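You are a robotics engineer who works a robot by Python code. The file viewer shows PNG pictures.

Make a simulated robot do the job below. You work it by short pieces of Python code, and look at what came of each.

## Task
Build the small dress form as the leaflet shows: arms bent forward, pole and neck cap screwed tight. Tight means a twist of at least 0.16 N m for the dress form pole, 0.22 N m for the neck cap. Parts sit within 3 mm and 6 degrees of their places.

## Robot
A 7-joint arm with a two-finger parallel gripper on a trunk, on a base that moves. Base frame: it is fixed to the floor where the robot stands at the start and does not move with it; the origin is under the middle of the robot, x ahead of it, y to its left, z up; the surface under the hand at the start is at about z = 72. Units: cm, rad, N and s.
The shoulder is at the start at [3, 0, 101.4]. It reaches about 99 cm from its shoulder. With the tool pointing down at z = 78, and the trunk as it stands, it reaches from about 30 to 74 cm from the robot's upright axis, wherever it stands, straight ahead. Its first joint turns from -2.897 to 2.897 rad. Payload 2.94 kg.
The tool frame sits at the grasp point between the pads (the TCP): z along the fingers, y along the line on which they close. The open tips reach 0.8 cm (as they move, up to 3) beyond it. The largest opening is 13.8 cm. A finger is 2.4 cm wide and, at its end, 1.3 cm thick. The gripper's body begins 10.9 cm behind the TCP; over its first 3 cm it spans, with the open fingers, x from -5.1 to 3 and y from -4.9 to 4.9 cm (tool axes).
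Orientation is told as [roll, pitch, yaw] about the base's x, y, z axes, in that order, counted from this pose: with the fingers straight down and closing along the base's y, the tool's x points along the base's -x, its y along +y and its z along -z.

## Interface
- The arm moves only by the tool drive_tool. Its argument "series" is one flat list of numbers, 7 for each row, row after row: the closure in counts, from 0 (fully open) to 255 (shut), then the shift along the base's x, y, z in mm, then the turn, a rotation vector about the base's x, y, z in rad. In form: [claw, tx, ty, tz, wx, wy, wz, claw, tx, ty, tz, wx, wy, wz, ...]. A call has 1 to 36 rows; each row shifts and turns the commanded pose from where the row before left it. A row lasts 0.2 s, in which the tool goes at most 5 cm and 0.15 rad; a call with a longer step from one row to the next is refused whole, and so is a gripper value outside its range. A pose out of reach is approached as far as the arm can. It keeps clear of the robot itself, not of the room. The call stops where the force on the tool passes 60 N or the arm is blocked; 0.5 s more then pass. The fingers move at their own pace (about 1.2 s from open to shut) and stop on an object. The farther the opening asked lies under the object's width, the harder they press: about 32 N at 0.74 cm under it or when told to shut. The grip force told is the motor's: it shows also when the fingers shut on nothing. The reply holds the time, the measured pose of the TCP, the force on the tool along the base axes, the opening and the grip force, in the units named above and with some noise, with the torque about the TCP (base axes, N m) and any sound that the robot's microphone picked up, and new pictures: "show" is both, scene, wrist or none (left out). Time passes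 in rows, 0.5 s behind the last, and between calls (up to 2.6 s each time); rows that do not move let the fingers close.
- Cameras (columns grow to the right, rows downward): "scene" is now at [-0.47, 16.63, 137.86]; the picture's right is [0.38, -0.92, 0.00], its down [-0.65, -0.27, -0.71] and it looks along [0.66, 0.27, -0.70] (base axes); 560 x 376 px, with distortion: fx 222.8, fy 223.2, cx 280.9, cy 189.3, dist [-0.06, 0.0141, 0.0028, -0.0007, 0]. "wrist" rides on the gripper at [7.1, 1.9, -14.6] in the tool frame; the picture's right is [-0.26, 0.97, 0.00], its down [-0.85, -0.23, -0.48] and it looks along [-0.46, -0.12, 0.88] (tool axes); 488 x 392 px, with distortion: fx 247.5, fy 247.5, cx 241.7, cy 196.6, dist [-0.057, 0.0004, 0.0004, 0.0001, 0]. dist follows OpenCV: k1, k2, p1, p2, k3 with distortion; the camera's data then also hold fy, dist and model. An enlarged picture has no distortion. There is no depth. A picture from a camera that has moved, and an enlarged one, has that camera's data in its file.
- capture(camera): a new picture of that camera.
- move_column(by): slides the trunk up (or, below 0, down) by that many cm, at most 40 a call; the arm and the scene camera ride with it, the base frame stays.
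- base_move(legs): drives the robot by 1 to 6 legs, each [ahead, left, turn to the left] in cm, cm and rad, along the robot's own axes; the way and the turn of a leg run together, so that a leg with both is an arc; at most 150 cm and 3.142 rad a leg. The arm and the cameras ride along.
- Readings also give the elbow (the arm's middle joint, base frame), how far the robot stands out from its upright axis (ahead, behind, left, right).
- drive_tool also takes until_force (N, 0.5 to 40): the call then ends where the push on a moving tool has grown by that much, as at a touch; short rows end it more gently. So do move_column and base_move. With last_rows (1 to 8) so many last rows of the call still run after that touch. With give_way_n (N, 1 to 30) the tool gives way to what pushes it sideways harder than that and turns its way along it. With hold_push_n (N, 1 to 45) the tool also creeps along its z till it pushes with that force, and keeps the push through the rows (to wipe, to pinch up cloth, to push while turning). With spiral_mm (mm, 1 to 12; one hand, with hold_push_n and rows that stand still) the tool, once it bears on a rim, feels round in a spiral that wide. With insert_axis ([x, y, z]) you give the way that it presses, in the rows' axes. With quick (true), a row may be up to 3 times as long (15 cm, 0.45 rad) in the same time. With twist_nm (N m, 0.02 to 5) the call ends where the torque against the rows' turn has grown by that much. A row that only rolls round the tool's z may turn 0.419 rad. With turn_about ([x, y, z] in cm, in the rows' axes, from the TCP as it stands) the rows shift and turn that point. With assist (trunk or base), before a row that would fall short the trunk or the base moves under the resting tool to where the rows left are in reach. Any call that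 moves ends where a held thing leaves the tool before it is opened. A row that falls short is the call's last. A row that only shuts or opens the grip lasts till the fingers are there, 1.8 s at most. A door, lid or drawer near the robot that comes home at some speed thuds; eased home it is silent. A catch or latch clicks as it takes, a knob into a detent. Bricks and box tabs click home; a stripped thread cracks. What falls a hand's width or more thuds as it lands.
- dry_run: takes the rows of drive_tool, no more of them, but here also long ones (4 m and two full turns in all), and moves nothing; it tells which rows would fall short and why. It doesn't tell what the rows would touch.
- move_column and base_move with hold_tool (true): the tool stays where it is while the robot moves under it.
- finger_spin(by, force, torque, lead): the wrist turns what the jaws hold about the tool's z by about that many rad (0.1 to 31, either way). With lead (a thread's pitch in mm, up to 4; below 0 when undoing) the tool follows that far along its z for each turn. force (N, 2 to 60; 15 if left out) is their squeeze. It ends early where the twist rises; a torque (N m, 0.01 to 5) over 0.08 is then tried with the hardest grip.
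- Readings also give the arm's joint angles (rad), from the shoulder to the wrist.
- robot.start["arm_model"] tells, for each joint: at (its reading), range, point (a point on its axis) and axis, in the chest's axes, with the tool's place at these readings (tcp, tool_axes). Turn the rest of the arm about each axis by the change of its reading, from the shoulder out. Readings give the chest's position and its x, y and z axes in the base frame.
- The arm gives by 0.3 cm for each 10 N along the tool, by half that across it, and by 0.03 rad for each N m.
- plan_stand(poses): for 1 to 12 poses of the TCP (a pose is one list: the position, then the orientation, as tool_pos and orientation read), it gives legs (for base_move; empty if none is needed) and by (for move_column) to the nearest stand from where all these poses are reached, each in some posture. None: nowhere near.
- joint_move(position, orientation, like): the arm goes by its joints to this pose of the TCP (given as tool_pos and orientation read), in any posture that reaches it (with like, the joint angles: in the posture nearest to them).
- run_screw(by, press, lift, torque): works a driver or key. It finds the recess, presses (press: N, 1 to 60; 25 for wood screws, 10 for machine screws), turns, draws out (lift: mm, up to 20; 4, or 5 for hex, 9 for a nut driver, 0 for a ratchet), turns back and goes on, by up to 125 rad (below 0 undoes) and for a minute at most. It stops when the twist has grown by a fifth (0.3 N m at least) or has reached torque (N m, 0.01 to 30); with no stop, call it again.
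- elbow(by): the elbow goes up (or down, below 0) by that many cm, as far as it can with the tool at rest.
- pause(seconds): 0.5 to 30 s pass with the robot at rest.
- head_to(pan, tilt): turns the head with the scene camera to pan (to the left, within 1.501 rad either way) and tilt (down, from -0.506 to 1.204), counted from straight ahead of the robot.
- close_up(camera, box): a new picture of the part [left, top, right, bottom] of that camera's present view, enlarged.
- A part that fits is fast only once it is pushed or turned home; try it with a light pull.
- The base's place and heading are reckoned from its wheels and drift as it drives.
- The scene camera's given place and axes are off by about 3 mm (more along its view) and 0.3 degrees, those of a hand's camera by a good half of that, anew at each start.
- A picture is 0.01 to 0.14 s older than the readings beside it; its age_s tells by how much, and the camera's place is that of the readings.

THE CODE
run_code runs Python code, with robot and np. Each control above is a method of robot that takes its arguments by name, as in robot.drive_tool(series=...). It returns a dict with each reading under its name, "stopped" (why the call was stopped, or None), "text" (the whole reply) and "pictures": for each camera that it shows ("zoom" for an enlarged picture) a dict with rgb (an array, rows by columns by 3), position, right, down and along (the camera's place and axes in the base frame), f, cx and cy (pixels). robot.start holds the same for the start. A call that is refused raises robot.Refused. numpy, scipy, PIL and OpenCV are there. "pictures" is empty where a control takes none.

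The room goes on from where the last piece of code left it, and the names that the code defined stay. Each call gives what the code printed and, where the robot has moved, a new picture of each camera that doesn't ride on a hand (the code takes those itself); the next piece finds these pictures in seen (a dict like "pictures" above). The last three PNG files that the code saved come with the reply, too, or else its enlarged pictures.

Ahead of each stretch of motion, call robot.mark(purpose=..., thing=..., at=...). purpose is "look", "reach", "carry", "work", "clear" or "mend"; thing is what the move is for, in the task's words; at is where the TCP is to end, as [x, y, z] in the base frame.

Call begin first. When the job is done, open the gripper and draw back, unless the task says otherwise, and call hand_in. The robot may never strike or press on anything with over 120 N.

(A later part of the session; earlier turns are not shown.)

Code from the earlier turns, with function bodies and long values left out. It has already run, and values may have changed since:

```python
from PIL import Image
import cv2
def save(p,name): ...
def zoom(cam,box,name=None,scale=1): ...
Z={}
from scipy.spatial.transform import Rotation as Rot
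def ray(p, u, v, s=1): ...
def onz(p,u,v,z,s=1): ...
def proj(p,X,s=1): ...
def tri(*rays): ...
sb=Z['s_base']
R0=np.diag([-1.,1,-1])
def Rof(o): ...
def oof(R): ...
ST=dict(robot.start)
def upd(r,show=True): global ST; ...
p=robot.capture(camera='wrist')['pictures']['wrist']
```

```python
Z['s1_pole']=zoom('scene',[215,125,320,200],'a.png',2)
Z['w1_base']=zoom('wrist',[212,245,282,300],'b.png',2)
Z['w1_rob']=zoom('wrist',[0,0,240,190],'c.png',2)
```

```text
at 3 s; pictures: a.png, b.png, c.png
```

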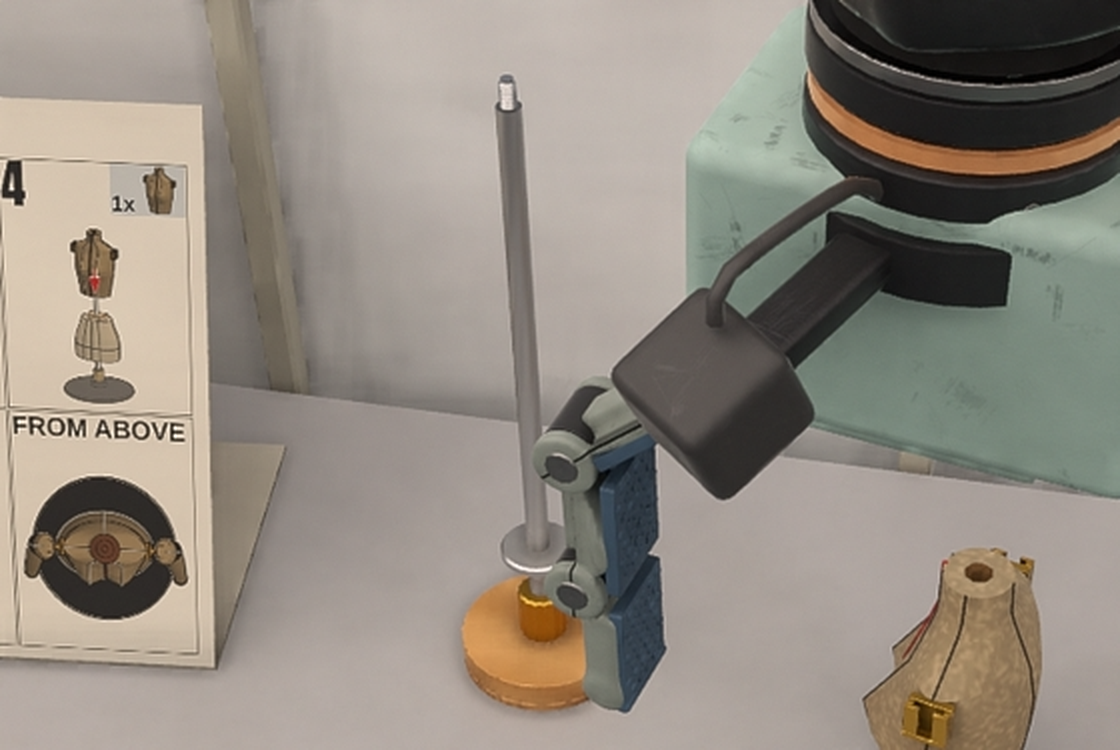

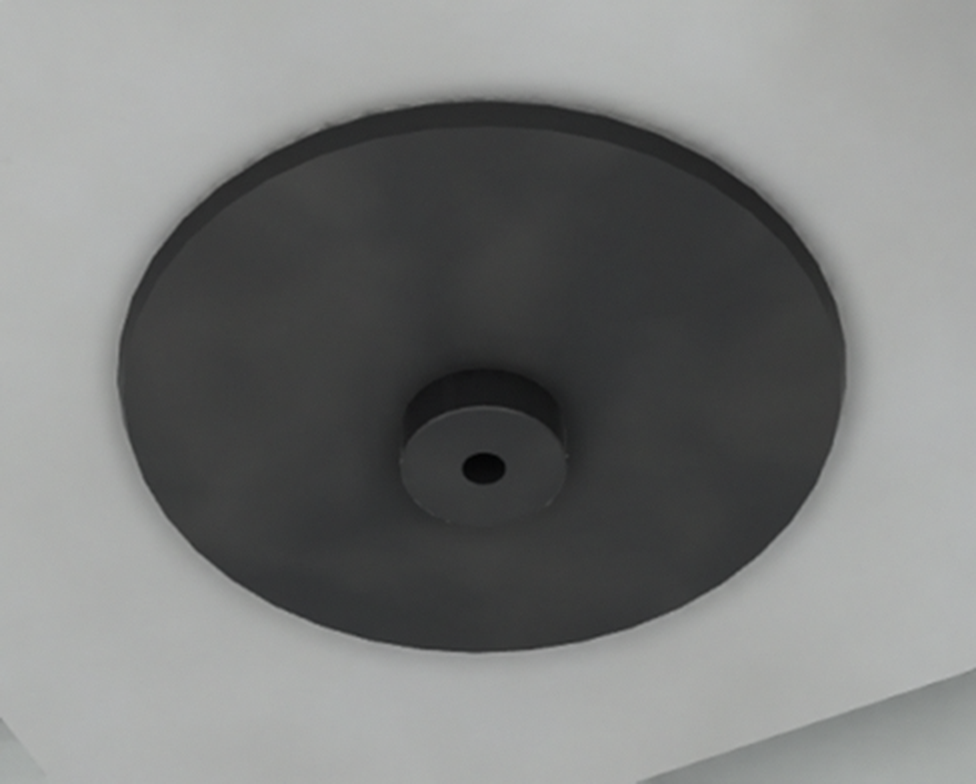

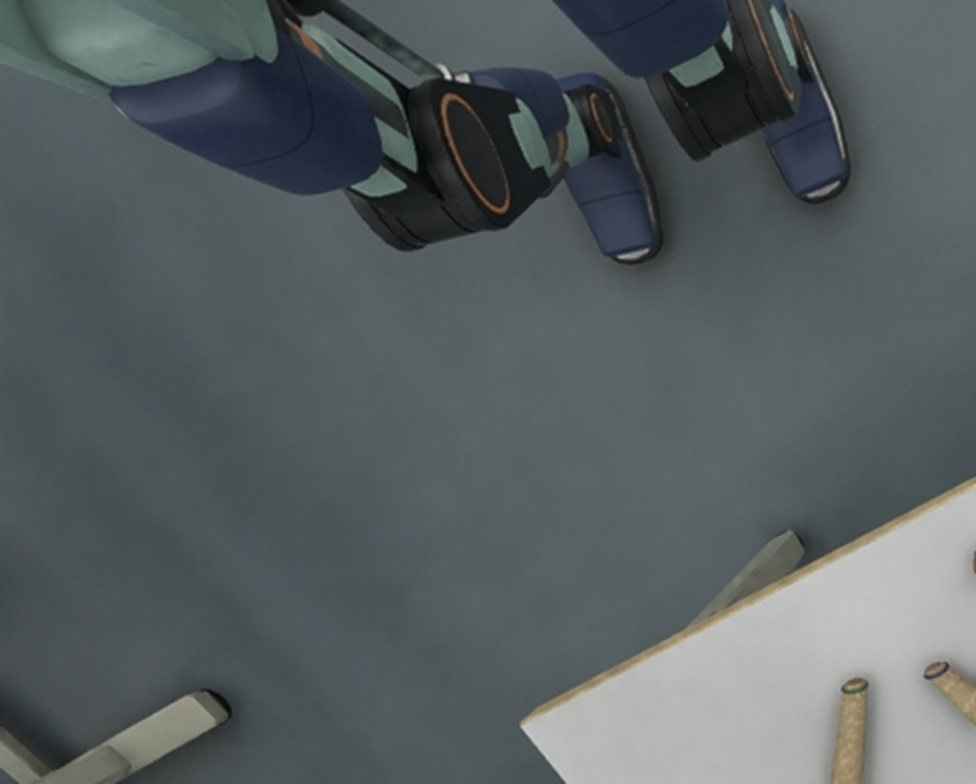

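```python
def T(*obs,s=2): return tri(*[ray(Z[k],u,v,s) for k,u,v in obs])
print('pole top',T(('s_pole',512,60),('s1_pole',506,78)))
print('pole sh',T(('s_pole',514,90),('s1_pole',509,107)))
print('base hole',T(('s_base',584,320),('w1_base',484,468)))
print('neck hole',T(('s1_chest',588,122),('w1_chest',561,633)))
print('neck side',T(('s1_chest',561,170),('w1_chest',554,570)))
print('neck back',T(('s1_chest',657,145),('w1_chest',478,645)))
print('neck back low',T(('s1_chest',655,203),('w1_chest',453,585)))
print('neck red',T(('s1_chest',520,102),('w1_chest',644,620)))
print('bust',T(('s1_chest',359,373),('w1_chest',657,263)),T(('s1_chest',418,272),('w1_chest',668,399)))
print('bottom side',T(('s1_chest',477,671),('w1_chest',386,56)))
print('slot bottom outer',T(('s1_chest',434,443),('w1_chest',522,226)),T(('s1_chest',520,470),('w1_chest',420,242)))
print('slot top inner',T(('s1_chest',455,361),('w1_chest',547,320)),T(('s1_chest',540,385),('w1_chest',445,335)))
print('far slot top outer',T(('s1_chest',699,97),('w1_chest',490,714)),T(('s1_chest',620,74),('w1_chest',586,700)))
print('hips hole',T(('s_hips',466,203),('w1_hips',691,437)))
for n,a_,b_ in [('k1',(337,236),(836,286)),('k2',(528,127),(690,592)),('k3',(566,210),(545,518)),('k4',(454,277),(632,335)),('redtop',(544,289),(503,421)),('redbot',(668,582),(125,406)),('x1',(552,546),(279,289)),('x2',(709,446),(186,525)),('sidetop',(327,317),(767,190)),('sidetop2',(622,149),(546,661))]:
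    print(n,T(('s_hips',*a_),('w1_hips',*b_)))
print('toes',onz(Z['w1_rob'],635,265,0,2),onz(Z['w1_rob'],825,203,0,2),'leg',onz(Z['w1_rob'],790,535,0,2),'other leg',onz(Z['w1_rob'],215,705,0,2),'corner',onz(Z['w1_rob'],522,725,74,2))
for uv in [(450,238),(310,195),(115,95),(200,70)]:
    o,d=ray(Z['w1_rob'],*uv,2)
    print([ (o+d*(y-o[1])/d[1]).round(1) for y in (0,-10,-15)])
```

```text
pole top (array([ 76.543,  57.714, 108.538]), [0.012, 0.012])
pole sh (array([ 76.296,  57.557, 107.258]), [0.012, 0.012])
base hole (array([86.134, 13.376, 77.818]), [0.119, 0.119])
neck hole (array([69.799, 32.566, 93.102]), [0.335, 0.335])
neck side (array([67.872, 32.595, 93.389]), [0.286, 0.286])
neck back (array([70.576, 31.117, 92.239]), [0.341, 0.341])
neck back low (array([70.622, 31.001, 90.487]), [0.32, 0.32])
neck red (array([69.076, 33.965, 93.858]), [0.31, 0.31])
bust (array([66.155, 36.28 , 87.403]), [0.159, 0.159]) (array([69.611, 36.087, 87.469]), [0.212, 0.212])
bottom side (array([66.049, 32.755, 78.632]), [0.159, 0.159])
slot bottom outer (array([63.614, 33.698, 88.642]), [0.159, 0.159]) (array([63.772, 31.786, 88.347]), [0.217, 0.217])
slot top inner (array([64.457, 33.621, 90.444]), [0.162, 0.162]) (array([64.442, 31.725, 90.385]), [0.238, 0.238])
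far slot top outer (array([76.112, 31.391, 88.815]), [0.399, 0.399]) (array([76.274, 33.38 , 88.753]), [0.376, 0.376])
hips hole (array([40.112, 67.58 , 85.199]), [0.167, 0.167])
k1 (array([38.252, 69.909, 84.901]), [0.168, 0.168])
k2 (array([42.958, 68.071, 85.106]), [0.152, 0.152])
k3 (array([40.866, 65.28 , 85.137]), [0.195, 0.195])
k4 (array([38.097, 66.383, 85.032]), [0.15, 0.15])
redtop (array([39.145, 64.91 , 84.259]), [0.155, 0.155])
redbot (array([38.854, 64.039, 74.548]), [0.172, 0.172])
x1 (array([36.879, 65.139, 77.51 ]), [0.153, 0.153])
x2 (array([41.002, 63.508, 77.68 ]), [0.14, 0.14])
sidetop (array([36.437, 68.929, 84.279]), [0.15, 0.15])
sidetop2 (array([43.779, 66.173, 84.383]), [0.139, 0.139])
toes [  9.834 -13.832   0.   ] [ 9.979 12.12   0.   ] leg [47.037 -6.854  0.   ] other leg [  47.843 -106.218    0.   ] corner [ 43.994 -11.712  74.   ]
[array([16. ,  0. , 75.2]), array([ 11.7, -10. ,  53.9]), array([  9.6, -15. ,  43.2])]
[array([15.1,  0. , 86.2]), array([ 10.5, -10. ,  68.9]), array([  8.2, -15. ,  60.2])]
[array([12.9,  0. , 94.6]), array([  7.6, -10. ,  80.3]), array([  4.9, -15. ,  73.2])]
[array([11.1,  0. , 89.2]), array([  5.1, -10. ,  72.9]), array([  2.1, -15. ,  64.8])]
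at 3 s; pictures: none, as the robot has not moved
```

```python
th=0.18
V=np.array([[np.sin(th)/th,-(1-np.cos(th))/th],[(1-np.cos(th))/th,np.sin(th)/th]])
al=np.linalg.solve(V,np.array([20.8,17.3])-[0.17,0.19]);print(al)
robot.mark(purpose='reach',thing='dress form pole',at=[75,57,107])
r=upd(robot.base_move(legs=[[al[0],al[1],th]]))
p=robot.capture(camera='wrist')['pictures']['wrist'];Z['w2']=p;save(p,'a.png')
```

```text
[22.114 15.207]
clock: 5.3
tool_pos: [49.37, 48.8, 119.72]
orientation: [0.001, -0.001, 0.184]
wrist_force: [0.3, -0.4, 0.4]
ft_torque: [0.03, -0.02, -0.02]
grip_width: 13.83
gripper_force: 0.1
joint angles: [-0.635, 0.119, 0.045, 1.883, -0.005, 1.14, 0.682]
elbow: [28.15, 23.32, 158.24]
trunk travel left (down, up): [-45.0, 0.4]
robot x, y, heading: [20.09, 17.4, 0.191]
stands out: [39.9, 28.3, 34.9, 28.3]
chest position: [19.92, 17.19, 122.98]
chest axes: [[0.9828, 0.1845, 0.0003], [-0.1845, 0.9828, 0.0002], [-0.0003, -0.0003, 1.0]]
head pan, tilt: [0.394, 0.78]
at 5 s; pictures: scene, a.png
```

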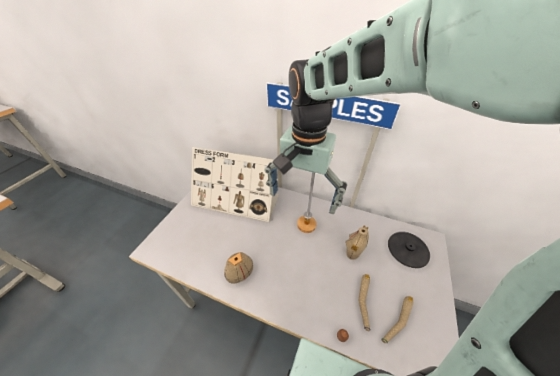

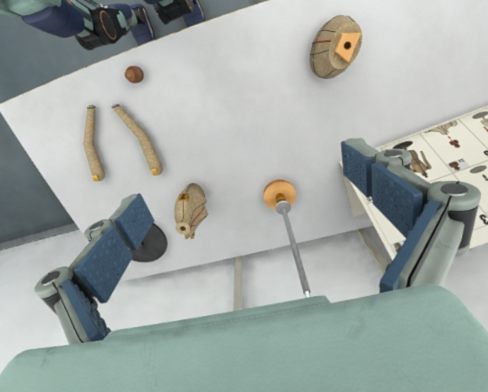

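```python
Z['s2']=seen['scene']
Z['w2_pole']=zoom('wrist',[210,170,380,305],'a.png',2)
Z['s2_pole']=zoom('scene',[255,165,365,238],'b.png',2)
Z['s2_base']=zoom('scene',[378,228,442,272],'c.png',2)
print({k:v for k,v in Z['s2'].items() if k!='rgb'})
```

```text
{'position': array([ 16.35,  33.45, 159.41]), 'right': array([ 0.548, -0.837, -0.   ]), 'down': array([-0.589, -0.386, -0.711]), 'along': array([ 0.595,  0.39 , -0.704]), 'f': 222.8, 'cx': 280.9, 'cy': 189.3, 'fy': 223.2, 'dist': array([-0.06 ,  0.014,  0.003, -0.001,  0.   ]), 'model': 'radial', 'age_s': 0.03}
at 5 s; pictures: a.png, b.png, c.png
```

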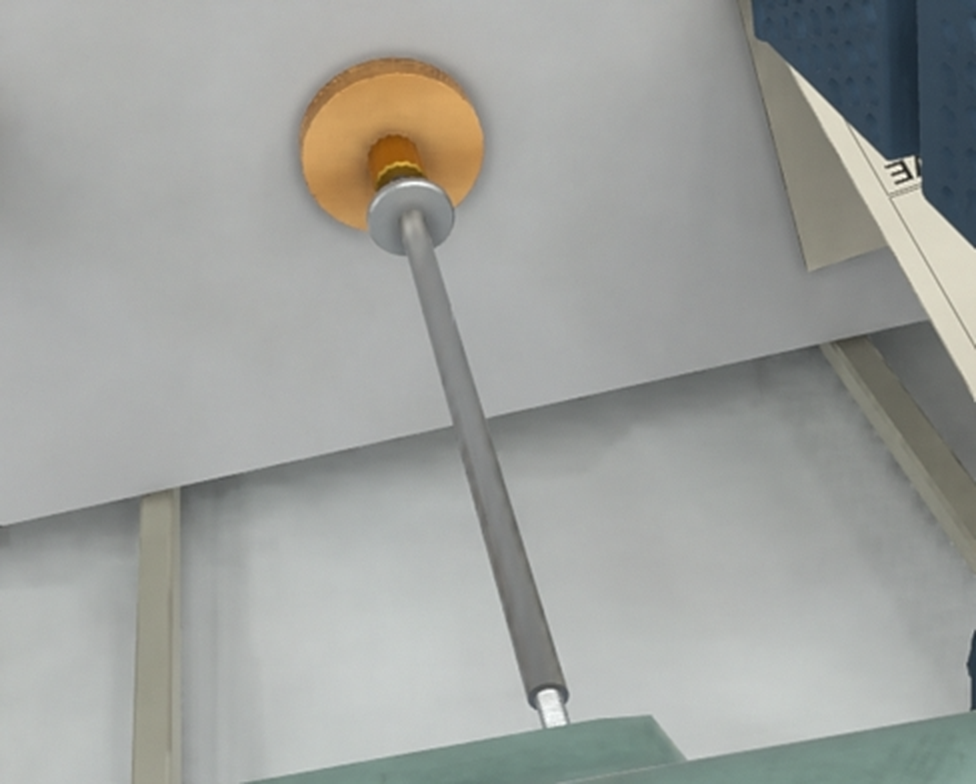

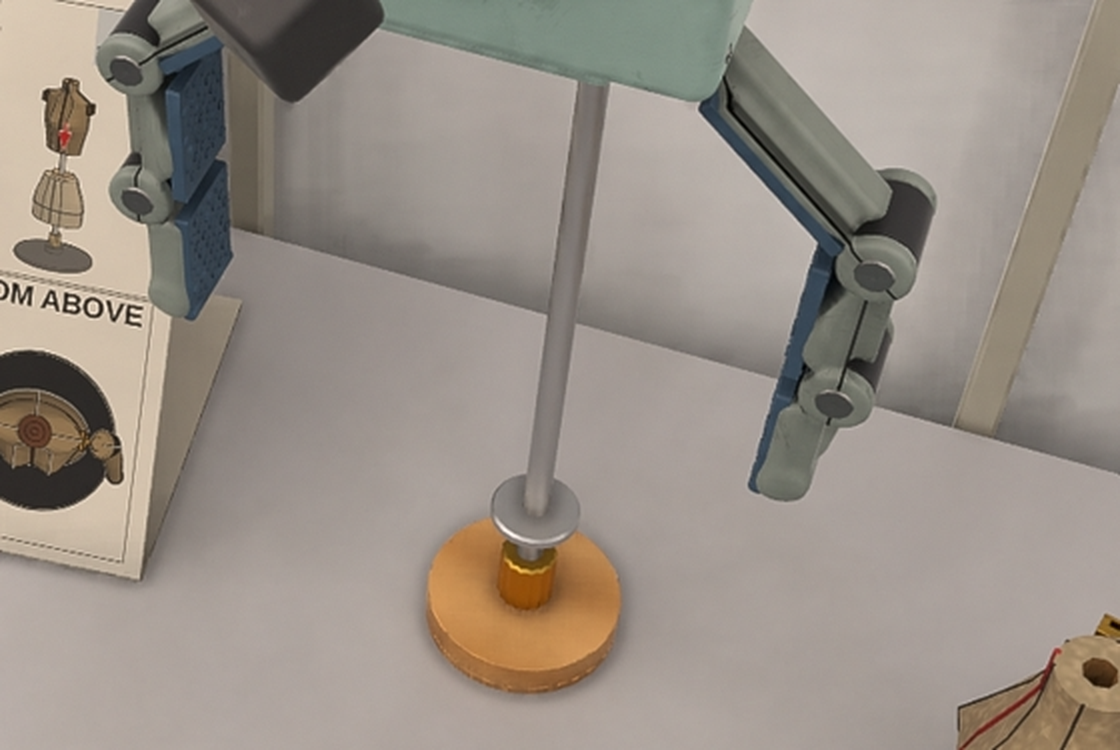

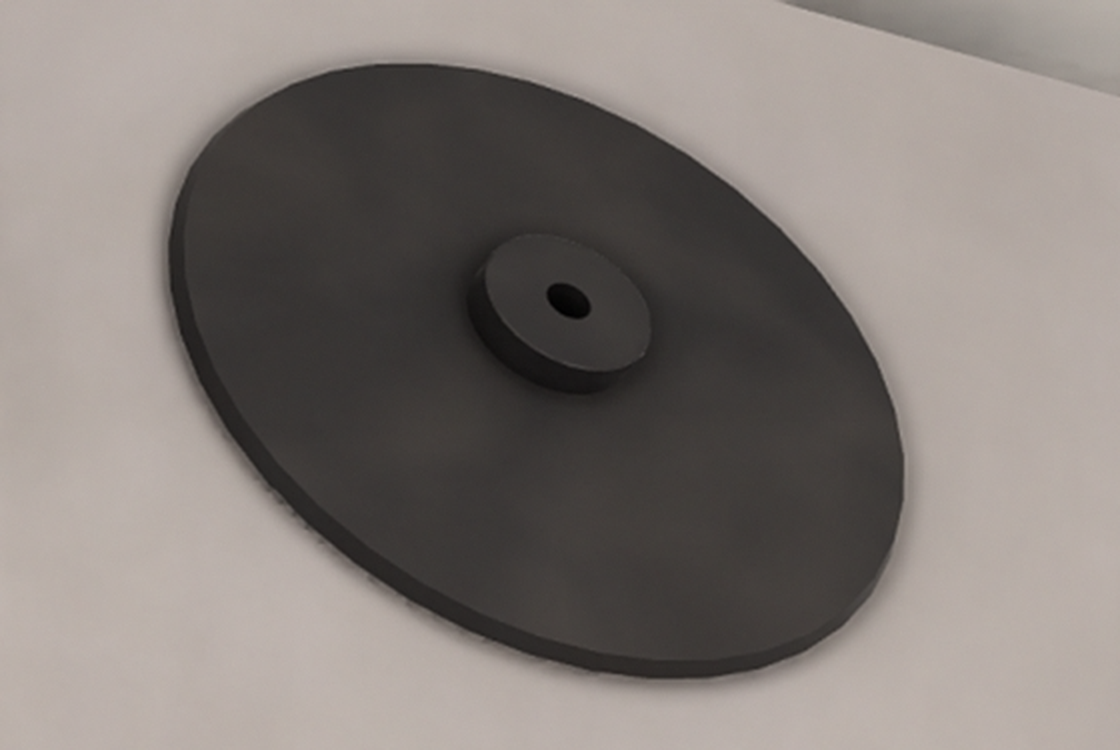

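```python
print('disc',T(('w2_pole',412,220),('s2_pole',536,509)))
for z in (75.5,76): print(onz(Z['w2_pole'],393,151,z,2),onz(Z['s2_pole'],524,592,z,2))
P=onz(Z['w2_pole'],393,151,75.8,2)
print('sh',tri(ray(Z['w2_pole'],548,695,2),(P,np.array([0,0,1.]))))
print('disc',tri(ray(Z['w2_pole'],412,220,2),(P,np.array([0,0,1.]))))
for z in (76.5,77): print('hole',onz(Z['s2_base'],568,301,z,2))

def pose(r=None):
    r=r or ST
    return np.array(r['tool_pos'],float),Rof(r['orientation'])
CMD=dict(p=None,R=None,c=0)
def sync():
    CMD['p'],CMD['R']=pose()
sync()
def rows_to(wps,c=None,v=4.0,w=0.13,p0=None,Ra=None,ease=True,nmin=1,c0=None):
    """wps: list of (pos,R). smooth path through them; v cm/row, w rad/row; c: final closure"""
    p0=CMD['p'] if p0 is None else p0; Ra=CMD['R'] if Ra is None else Ra
    c0=CMD['c'] if c0 is None else c0
    c=c0 if c is None else c
    Ps=[np.array(p0,float)];Rs=[Ra]
    for p,R in wps:
        Ps.append(np.array(p,float));Rs.append(Rs[-1] if R is None else R)
    L=[max(np.linalg.norm(Ps[i+1]-Ps[i])/v,Rot.from_matrix(Rs[i+1]@Rs[i].T).magnitude()/w,1e-6) for i in range(len(wps))]
    S=np.r_[0,np.cumsum(L)];tot=S[-1]
    n=max(nmin,int(np.ceil(tot)))
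    while True:
        wt=np.minimum(1,np.minimum(np.arange(1,n+1),np.arange(n,0,-1))/2.5) if ease else np.ones(n)
        if wt.sum()>=tot-1e-9: break
        n+=1
    ss=np.cumsum(wt)/wt.sum()*tot
    rows=[];pp,RR=Ps[0],Rs[0]
    for k,s in enumerate(ss):
        i=min(np.searchsorted(S,s,side='right')-1,len(L)-1);t=min(1,(s-S[i])/L[i])
        p=Ps[i]+t*(Ps[i+1]-Ps[i]);R=Rot.from_rotvec(t*Rot.from_matrix(Rs[i+1]@Rs[i].T).as_rotvec()).as_matrix()@Rs[i]
        rows.append([c,*((p-pp)*10),*Rot.from_matrix(R@RR.T).as_rotvec()]);pp,RR=p,R
    return rows,pp,RR
def flat(rows): return [float(x) for r in rows for x in r]
def brief(r):
    print('stopped:',r['stopped'],'| pos',r['tool_pos'],'ori',r['orientation'],'F',r['wrist_force'],'T',r['ft_torque'],'w',r['grip_width'],'gf',r['gripper_force'],'\n  q',r['joint angles'],'chest',r['chest position'],'t',r['clock'])
    std={'stopped','text','clock','tool_pos','orientation','wrist_force','ft_torque','grip_width','gripper_force','joint angles','elbow','trunk travel left (down, up)','robot x, y, heading','stands out','chest position','chest axes','head pan, tilt','pictures'}
    for l in r['text'].split('\n'):
        if l.split(':')[0] not in std: print('  >>',l)
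def go(wps,c=None,v=4.0,w=0.13,hold=0,dry=False,nmin=1,ease=True,**kw):
    rows,p,R=rows_to(wps,c,v,w,nmin=nmin,ease=ease)
    rows+= [[rows[-1][0],0,0,0,0,0,0]]*hold
    if dry:
        print(len(rows),robot.dry_run(series=flat(rows[:36]))['text']);return
    for i in range(0,len(rows),36):
        r=upd(robot.drive_tool(series=flat(rows[i:i+36]),**kw),False)
        if r['stopped']: break
    CMD['c']=rows[-1][0]
    if r['stopped'] or kw.get('hold_push_n') or kw.get('give_way_n'): sync()
    else: CMD['p'],CMD['R']=p,R
    brief(r);return r
go([([P[0],P[1],114],Rof([0,0,0.3]))],c=170,dry=True)
```

```text
disc (array([72.89 , 56.802, 84.526]), [0.176, 0.176])
[74.323 57.334 75.5  ] [75.286 57.661 75.5  ]
[74.049 57.267 76.   ] [74.935 57.516 76.   ]
sh (array([ 74.168,  57.256, 107.656]), [0.038, 0.038])
disc (array([74.164, 57.273, 82.186]), [0.021, 0.021])
hole [88.381 13.848 76.5  ]
hole [87.947 13.966 77.   ]
9 every row is in reach
at 5 s; pictures: scene
```

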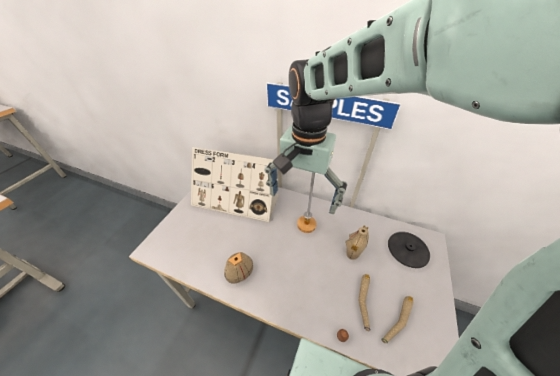

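```python
LM=dict(hips=np.array([40.3,68.3,84.8]),neck=np.array([71.3,33.3,91.5]),base=np.array([87.5,13.8,76.7]),cap=np.array([41.3,25.6,78.6]),btab=np.array([63.6,25.5,77.3]),gtab=np.array([64.2,9.5,77.3]))
SN=[]
def zat(cam,X,mag=6,name=None,full=None,scale=2):
    full=full or robot.capture(camera=cam)['pictures'][cam]
    H,W=full['rgb'].shape[:2]
    d=np.array(X)-full['position']
    if d@full['along']<0.45*np.linalg.norm(d): return None
    u,v=proj(full,X)
    if not(0<u<W and 0<v<H): return None
    w,h=W/mag/2,H/mag/2
    u=np.clip(u,w,W-w);v=np.clip(v,h,H-h)
    return zoom(cam,[int(round(u-w)),int(round(v-h)),int(round(u+w)),int(round(v+h))],name,scale)
def snap(tag,cam,names=None):
    full=robot.capture(camera=cam)['pictures'][cam];out=[]
    for n in (names or LM):
        p=zat(cam,LM[n],full=full)
        if p is not None:
            SN.append(dict(tag=tag,cam=cam,n=n,p=p,uv=None));out.append(SN[-1])
    return out
snap('A','wrist');snap('A','scene')
print([(s['cam'],s['n'],s['p']['position'],s['p']['along']) for s in SN])
robot.mark(purpose='reach',thing='dress form pole',at=[74.2,57.3,107])
r=go([([P[0],P[1],114],Rof([0,0,0.3]))],c=170)
p=robot.capture(camera='wrist')['pictures']['wrist'];Z['w3']=p;save(p,'a.png')
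snap('B','wrist')
Z['w3_pole']=zat('wrist',[P[0],P[1],100],3,'b.png')
Z['s3_pole']=zat('scene',[P[0],P[1],111],6,'c.png')
```

```text
[('wrist', 'hips', array([ 42.11,  49.46, 134.26]), array([ 0.474, -0.036, -0.88 ])), ('wrist', 'neck', array([ 42.11,  49.46, 134.26]), array([ 0.474, -0.036, -0.88 ])), ('wrist', 'base', array([ 42.11,  49.46, 134.26]), array([ 0.474, -0.036, -0.88 ])), ('wrist', 'cap', array([ 42.11,  49.46, 134.26]), array([ 0.474, -0.036, -0.88 ])), ('wrist', 'btab', array([ 42.11,  49.46, 134.26]), array([ 0.474, -0.036, -0.88 ])), ('wrist', 'gtab', array([ 42.11,  49.46, 134.26]), array([ 0.474, -0.036, -0.88 ])), ('scene', 'hips', array([ 16.35,  33.45, 159.41]), array([ 0.595,  0.39 , -0.704])), ('scene', 'neck', array([ 16.35,  33.45, 159.41]), array([ 0.595,  0.39 , -0.704])), ('scene', 'base', array([ 16.35,  33.45, 159.41]), array([ 0.595,  0.39 , -0.704])), ('scene', 'cap', array([ 16.35,  33.45, 159.41]), array([ 0.595,  0.39 , -0.704])), ('scene', 'btab', array([ 16.35,  33.45, 159.41]), array([ 0.595,  0.39 , -0.704])), ('scene', 'gtab', array([ 16.35,  33.45, 159.41]), array([ 0.595,  0.39 , -0.704]))]
stopped: None | pos [74.35, 57.23, 113.92] ori [0.003, 0.003, 0.304] F [-0.3, 0.1, 0.1] T [0.02, 0.0, 0.02] w 4.59 gf 0.0 
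  q [-0.457, 0.874, 0.019, 0.86, -0.012, 1.41, 0.354] chest [19.97, 17.24, 122.98] t 7.6
  >> joints allow a turn about the tool's z of: [2.793, -3.665]
at 8 s; pictures: scene, a.png, b.png, c.png
```

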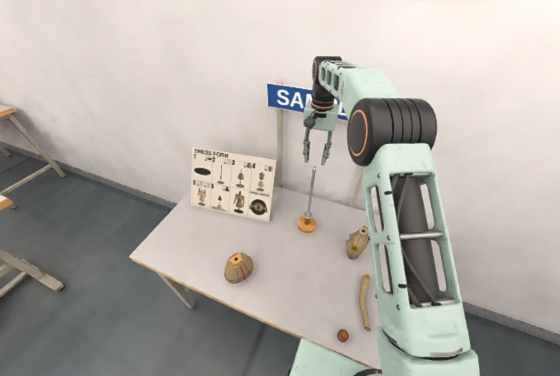

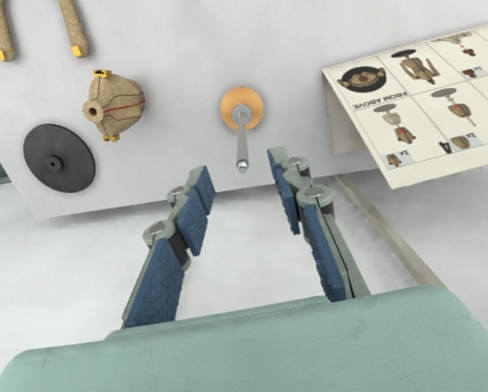

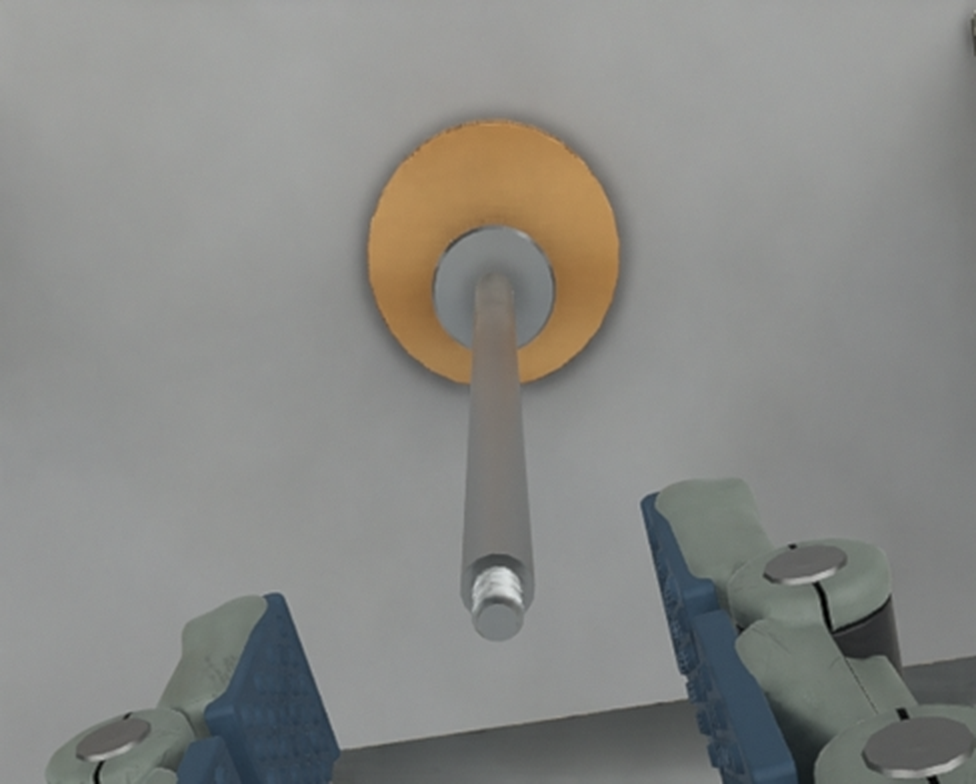

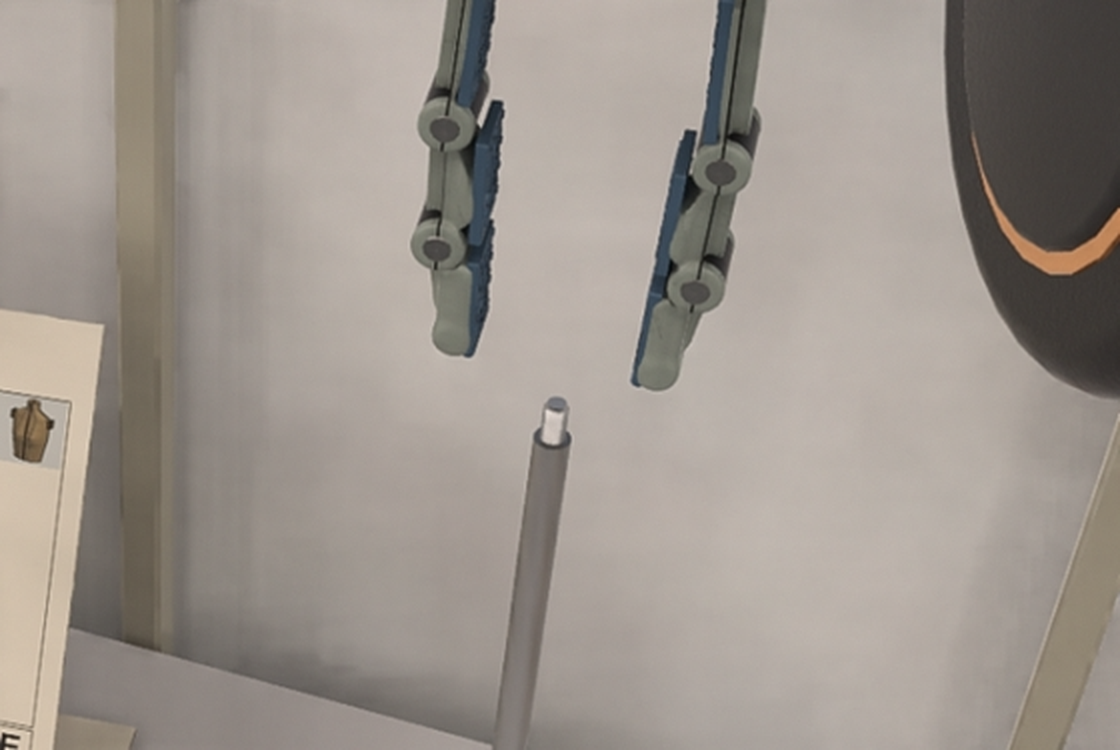

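```python
print('disc',T(('w2_pole',412,220),('w3_pole',494,291)))
print('holder',T(('w2_pole',393,151),('w3_pole',494,256)))
print('sh',T(('w2_pole',548,695),('w3_pole',497,589)))
print('sh s',T(('s3_pole',552,438),('w3_pole',497,589)))
print('top s',T(('s3_pole',557,403),('w3_pole',498,621)))
def intool(p,r=None):
    t,R=pose(r);q=dict(p)
    q['position']=R.T@(p['position']-t)
    for k in('right','down','along'): q[k]=R.T@p[k]
    return q
q=intool(Z['w3_pole']);print({k:v for k,v in q.items() if k!='rgb'})
def onplane(p,u,v,n,d0,s=1):
    o,d=ray(p,u,v,s);n=np.array(n,float);return o+d*(d0-o@n)/(d@n)
for uv,y in [((280,594),-2.3),((341,748),-2.3),((641,499),2.3)]: print(onplane(q,*uv,[0,1,0],y,2))
Z['w3_fl']=zoom('wrist',[120,155,250,275],'a.png',2)
Z['w3_fr']=zoom('wrist',[235,135,365,255],'b.png',2)
def sheet(items,name,cols=4,W=360):
    ims=[]
    for s in items:
        im=s['p']['rgb'].copy()
        if s.get('uv') is not None: cv2.drawMarker(im,tuple(int(round(x)) for x in s['uv']),(0,255,0),cv2.MARKER_CROSS,14,1)
        cv2.putText(im,f"{s['tag']} {s['cam']} {s['n']}",(5,20),0,0.7,(255,0,0),2)
        c=np.zeros((392,560,3),np.uint8);c[:im.shape[0],:im.shape[1]]=im;ims.append(cv2.resize(c,(W,int(W*0.7))))
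    while len(ims)%cols: ims.append(ims[0]*0)
    Image.fromarray(np.vstack([np.hstack(ims[i:i+cols]) for i in range(0,len(ims),cols)])).save(name)
sheet(SN,'c.png')
```

```text
disc (array([75.582, 57.536, 79.922]), [0.058, 0.058])
holder (array([75.499, 57.551, 73.396]), [0.069, 0.069])
sh (array([ 75.568,  57.526, 106.513]), [0.029, 0.029])
sh s (array([ 75.016,  57.489, 107.949]), [0.021, 0.021])
top s (array([ 74.969,  57.482, 109.353]), [0.003, 0.003])
{'position': array([  6.956,   2.065, -14.583]), 'right': array([-0.262,  0.965,  0.002]), 'down': array([-0.849, -0.229, -0.477]), 'along': array([-0.46 , -0.126,  0.879]), 'f': 728.7, 'cx': 246.1, 'cy': 387.5, 'age_s': 0.046}
[ 1.175 -2.3    2.586]
[-1.221 -2.3    2.848]
[2.023 2.3   0.119]
at 8 s; pictures: a.png, b.png, c.png
```

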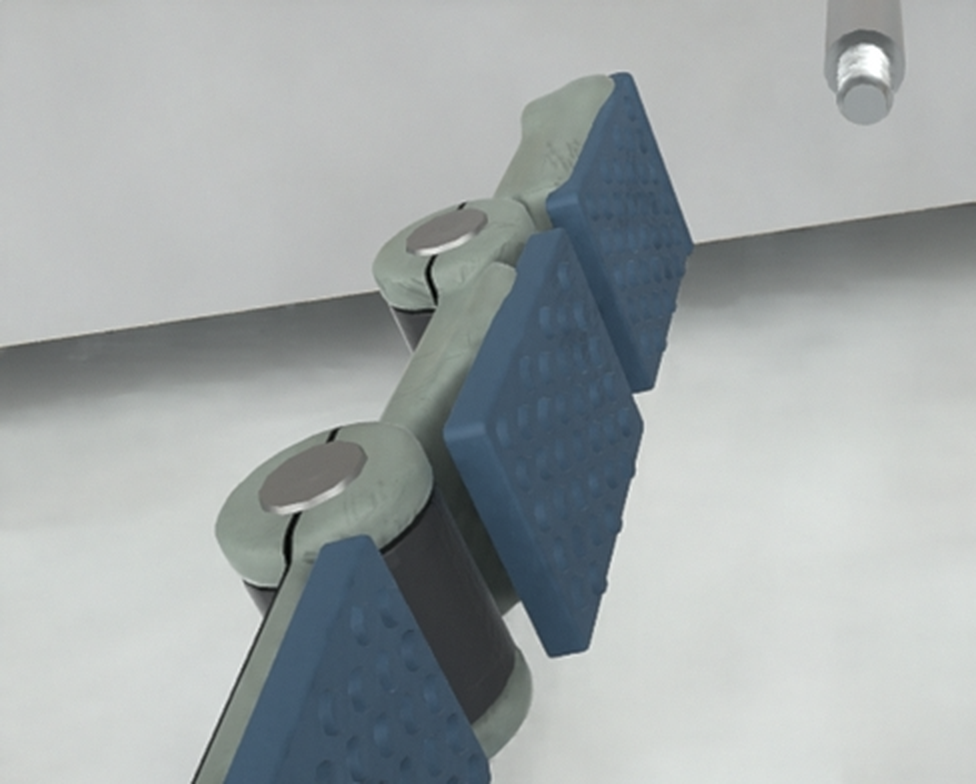

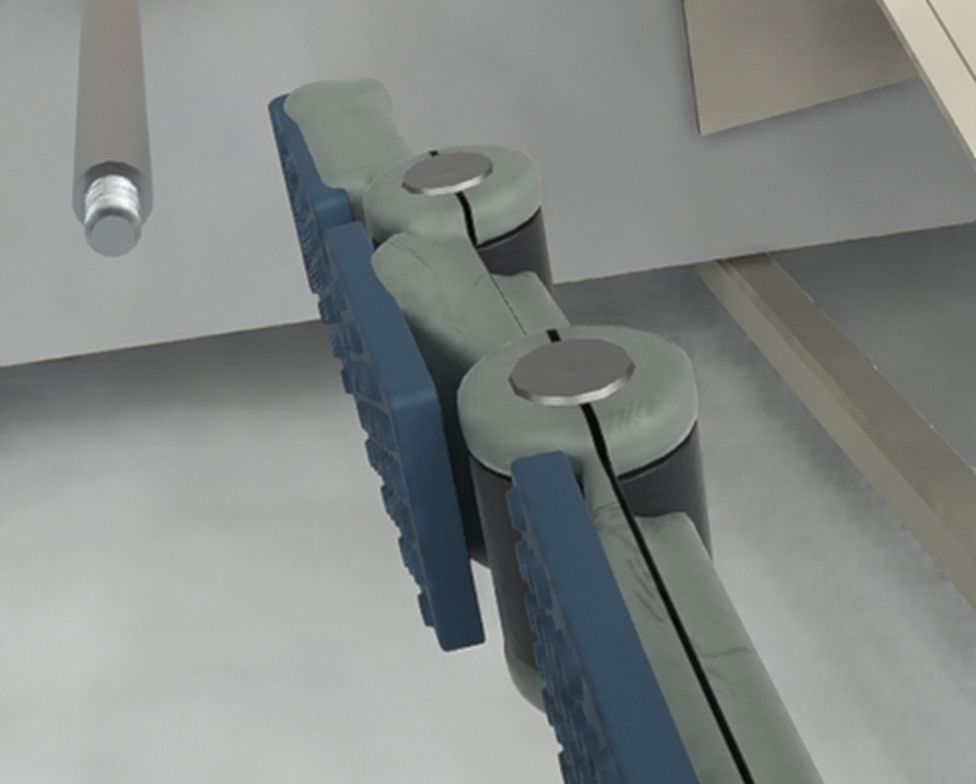

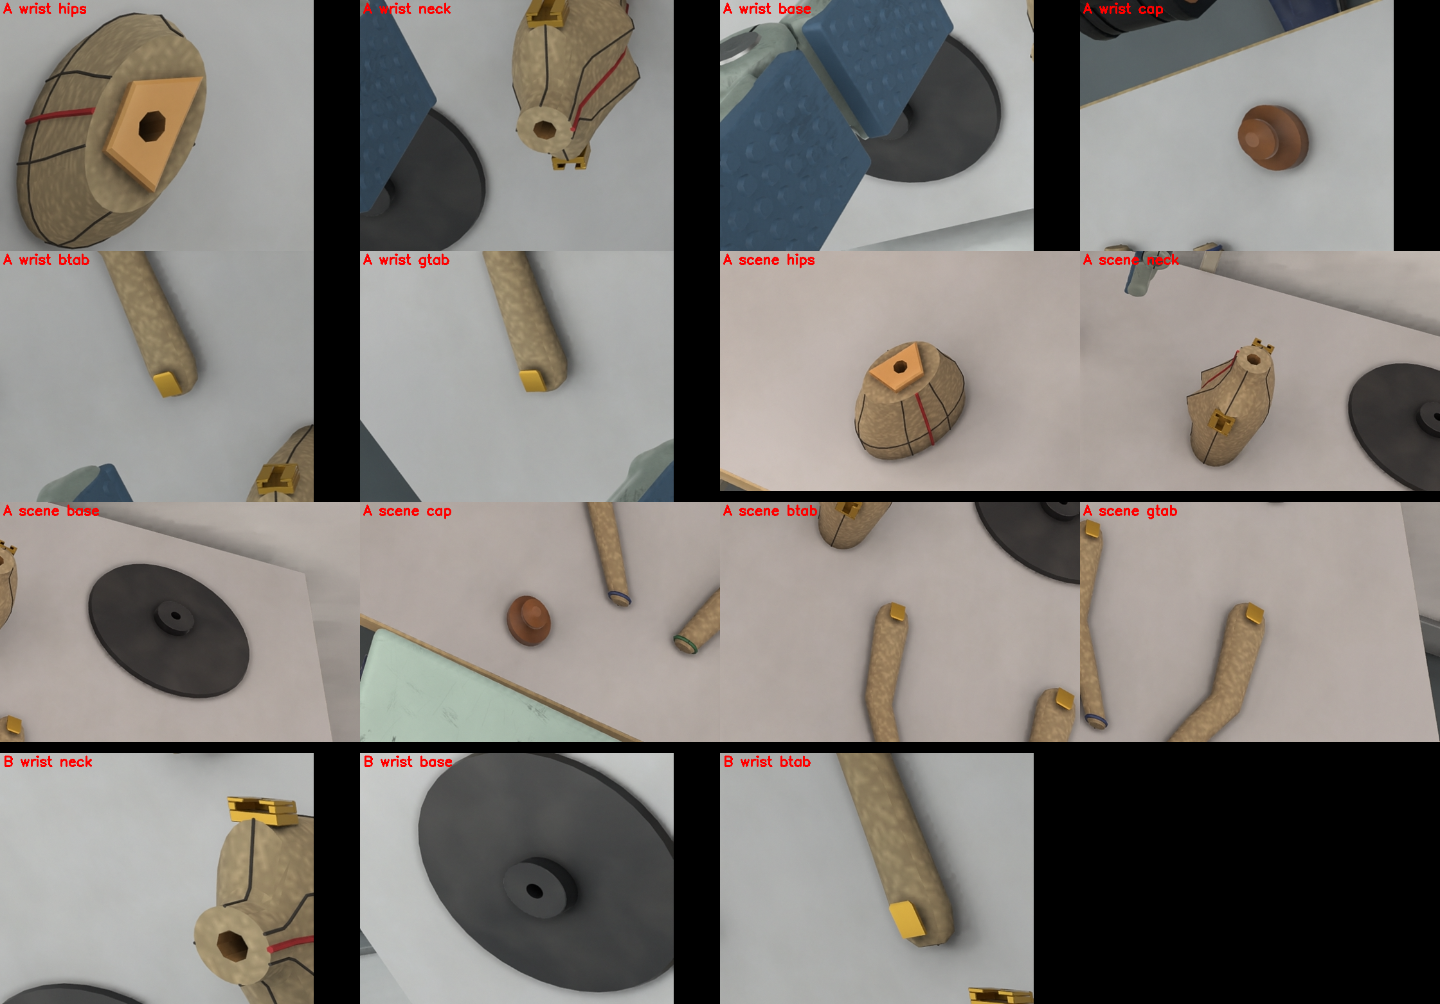

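```python
from scipy import ndimage as ndi
from scipy.optimize import least_squares
def detect(p,n,uv):
    im=p['rgb'].astype(float);im=ndi.gaussian_filter(im,(0.8,0.8,0))
    u,v=int(round(uv[0])),int(round(uv[1]))
    rad=p['f']*{'base':0.5,'hips':0.7,'neck':0.7}.get(n,0.8)/np.linalg.norm(LM[n]-p['position'])
    yy,xx=np.mgrid[:im.shape[0],:im.shape[1]];d=np.hypot(xx-u,yy-v)
    if n in('base','hips','neck'):
        g=im.mean(2)
        ins=np.percentile(g[d<0.6*rad],90);out=np.median(g[(d>1.7*rad)&(d<2.1*rad)])
        m=g<(ins*0.45+out*0.55)
    else:
        g=(im[...,0]-im[...,2])/(im[...,0]+im[...,2]);ins=np.median(g[d<0.4*rad]);b=np.median(im[...,0][d<0.4*rad])
        m=(g>(ins+0.25)/2)&(im[...,0]>0.8*b)
    m&=d<2.2*rad
    lab,_=ndi.label(ndi.binary_opening(m));m=ndi.binary_fill_holes(lab==lab[v,u])
    return np.array([xx[m].mean(),yy[m].mean()])
ap=[(152,126),(545,129),None,None,(167,384),(532,381),(900,367),(1254,359),(176,615),None,(898,611),(1254,613),(232,946),(534,891),(907,919)]
for i,(s,a_) in enumerate(zip(SN,ap)):
    if a_: s['uv']=detect(s['p'],s['n'],(np.array(a_)-[360*(i%4),251*(i//4)])*560/360);print(s['tag'],s['cam'],s['n'],s['uv'],s['uv']-(np.array(a_)-[360*(i%4),251*(i//4)])*560/360)
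def addobs(tag,cam,n,p,u,v,s=2): SN.append(dict(tag=tag,cam=cam,n=n,p=p,uv=(np.array([u,v])+0.5)/s-0.5))
for tag,cam,n,k,u,v in [('0','scene','btab','s_arms',407,94),('0','scene','gtab','s_arms',872,216),('0','wrist','btab','w_arms',737,590),('0','wrist','gtab','w_arms',229,697),('0','scene','cap','s_cap',565,275),('0','wrist','cap','w_cap',496,498),
 ('0','scene','base','s_base',584,320),('1','wrist','base','w1_base',484,468),('1','scene','neck','s1_chest',588,122),('1','wrist','neck','w1_chest',561,633),('0','scene','hips','s_hips',466,203),('1','wrist','hips','w1_hips',691,437),
 ('0','scene','psh','s_pole',514,90),('1','scene','psh','s1_pole',509,107),('0','scene','pdisc','s_pole',545,554),('A','wrist','pdisc','w2_pole',412,220),('A','scene','pdisc','s2_pole',536,509),('B','wrist','pdisc','w3_pole',494,291),('A','wrist','psh','w2_pole',548,695),('B','wrist','psh','w3_pole',497,589),('B','scene','psh','s3_pole',552,438)]:
    addobs(tag,cam,n,Z[k],u,v)
LX=dict(LM);LX.update(psh=np.array([75.3,57.5,107]),pdisc=np.array([75.3,57.5,80.5]))
def adj(p,e,e2=None):
    C=np.stack([p['right'],p['down'],p['along']],1);q=dict(p)
    e=np.array(e,float).copy()
    if e2 is not None: e[:6]+=e2
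    q['position']=p['position']+C@e[:3];C=C@Rot.from_rotvec(e[3:6]).as_matrix()
    q['right'],q['down'],q['along']=C.T;q['f']=p['f']*(1+e[6])
    if 'fy' in p:q['fy']=p['fy']*(1+e[6])
    return q
CAL=dict(wrist=np.zeros(7),scene=np.zeros(7))
def bundle(verbose=True,fs=0.004,pn=(0.04,0.001)):
    obs=[s for s in SN if s['uv'] is not None];names=sorted({s['n'] for s in obs});views=sorted({(s['tag'],s['cam']) for s in obs})
    sig=np.r_[[.17,.17,.25],[.003]*3,fs,[.3,.3,.45],[.0052]*3,fs,[.4,.4,.008],([pn[0]]*3+[pn[1]]*3)*len(views)]
    n0=len(sig)
    def res(x,det=False):
        e=x[:n0]*sig;out=[]
        for s in obs:
            X=x[n0+3*names.index(s['n']):][:3]
            if s['tag'] in '01': X=Rot.from_rotvec([0,0,e[16]]).apply(X-[10,8,0])+[10+e[14],8+e[15],0]
            k=17+6*views.index((s['tag'],s['cam']))
            q=adj(s['p'],e[0:7] if s['cam']=='wrist' else e[7:14],e[k:k+6])
            out.append((proj(q,X)-s['uv'])/s.get('sd',0.8))
        if det: return out
        return np.r_[np.ravel(out),x[:n0]]
    sol=least_squares(res,np.r_[np.zeros(n0),np.ravel([LX[n] for n in names])]);x=sol.x;e=x[:n0]*sig
    cov=np.linalg.pinv(sol.jac.T@sol.jac);sd=np.sqrt(np.diag(cov))
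    CAL['wrist'],CAL['scene']=e[:7],e[7:14]
    for i,n in enumerate(names):
        LX[n]=x[n0+3*i:][:3];print(n,LX[n],'+-',sd[n0+3*i:][:3])
    print('cost',2*sol.cost,'nobs',2*len(obs)-3*len(names));print('wrist',e[:3],e[3:7]*1000,'sd',sd[:7]*sig[:7]);print('scene',e[7:10],e[10:14]*1000);print('base',e[14:17])
    if verbose:
        for s,r_ in zip(obs,res(x,True)):
            if np.abs(r_).max()>1.5: print(s['tag'],s['cam'],s['n'],r_)
bundle()
```

```text
A wrist hips [235.964 197.071] [-0.48   1.071]
A wrist neck [286.984 202.545] [-0.794  1.878]
A wrist btab [259.236 207.551] [-0.542  0.662]
A wrist gtab [267.183 202.142] [-0.372 -0.08 ]
A scene hips [280.006 180.639] [0.006 0.194]
A scene neck [269.8   169.091] [-0.867  1.091]
A scene base [273.153 177.234] [-0.624  1.456]
A scene btab [275.605 171.468] [-1.284  1.912]
A scene gtab [271.049 174.247] [0.382 1.581]
B wrist neck [361.287 301.378] [0.398 1.156]
B wrist base [271.343 215.122] [0.676 0.455]
B wrist btab [289.96  259.725] [-0.929  1.503]
base [88.934 13.065 74.997] +- [0.285 0.259 0.321]
btab [65.13  25.095 75.217] +- [0.239 0.219 0.284]
cap [41.902 25.178 76.373] +- [0.24  0.217 0.32 ]
gtab [65.472  8.69  75.201] +- [0.261 0.25  0.309]
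hips [40.294 68.812 83.495] +- [0.199 0.182 0.291]
neck [74.383 33.484 88.041] +- [0.221 0.203 0.266]
pdisc [75.628 57.543 80.134] +- [0.229 0.189 0.313]
psh [ 75.577  57.544 106.669] +- [0.199 0.169 0.257]
cost 9.317776779133673 nobs 42
wrist [ 0.046  0.057 -0.016] [-0.786 -0.227  0.635  1.035] sd [0.155 0.151 0.224 0.002 0.002 0.002 0.003]
scene [-0.008  0.173 -0.054] [-5.976  1.038 -0.435 -0.851]
base [ 0.122  0.095 -0.004]
at 8 s; pictures: none, as the robot has not moved
```

```python
def cw(w): return float(np.clip(255*(1-w/13.83),0,255))
for n in LM: LM[n]=LX[n].copy()
def C(p,cam): return adj(p,CAL[cam])
robot.mark(purpose='reach',thing='dress form pole',at=[75.6,57.55,103.7])
r=go([([75.55,57.55,110.5],None),([75.58,57.55,103.7],None)],c=cw(3.0),v=3)
Z['w4_pole']=zat('wrist',[75.6,57.55,99],2.5,'a.png')
Z['s4_pole']=zat('scene',[75.6,57.55,104],6,'b.png')
new=snap('C','wrist');sheet(new,'c.png',cols=2,W=560)
```

```text
stopped: None | pos [75.86, 57.56, 103.59] ori [0.003, 0.003, 0.304] F [0.4, 0.0, -0.2] T [0.0, -0.01, 0.03] w 2.98 gf 0.1 
  q [-0.449, 0.998, 0.019, 0.92, -0.014, 1.225, 0.346] chest [19.99, 17.31, 122.87] t 9.3
  >> joints allow a turn about the tool's z of: [2.967, -3.665]
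at 9 s; pictures: scene, a.png, b.png, c.png
```

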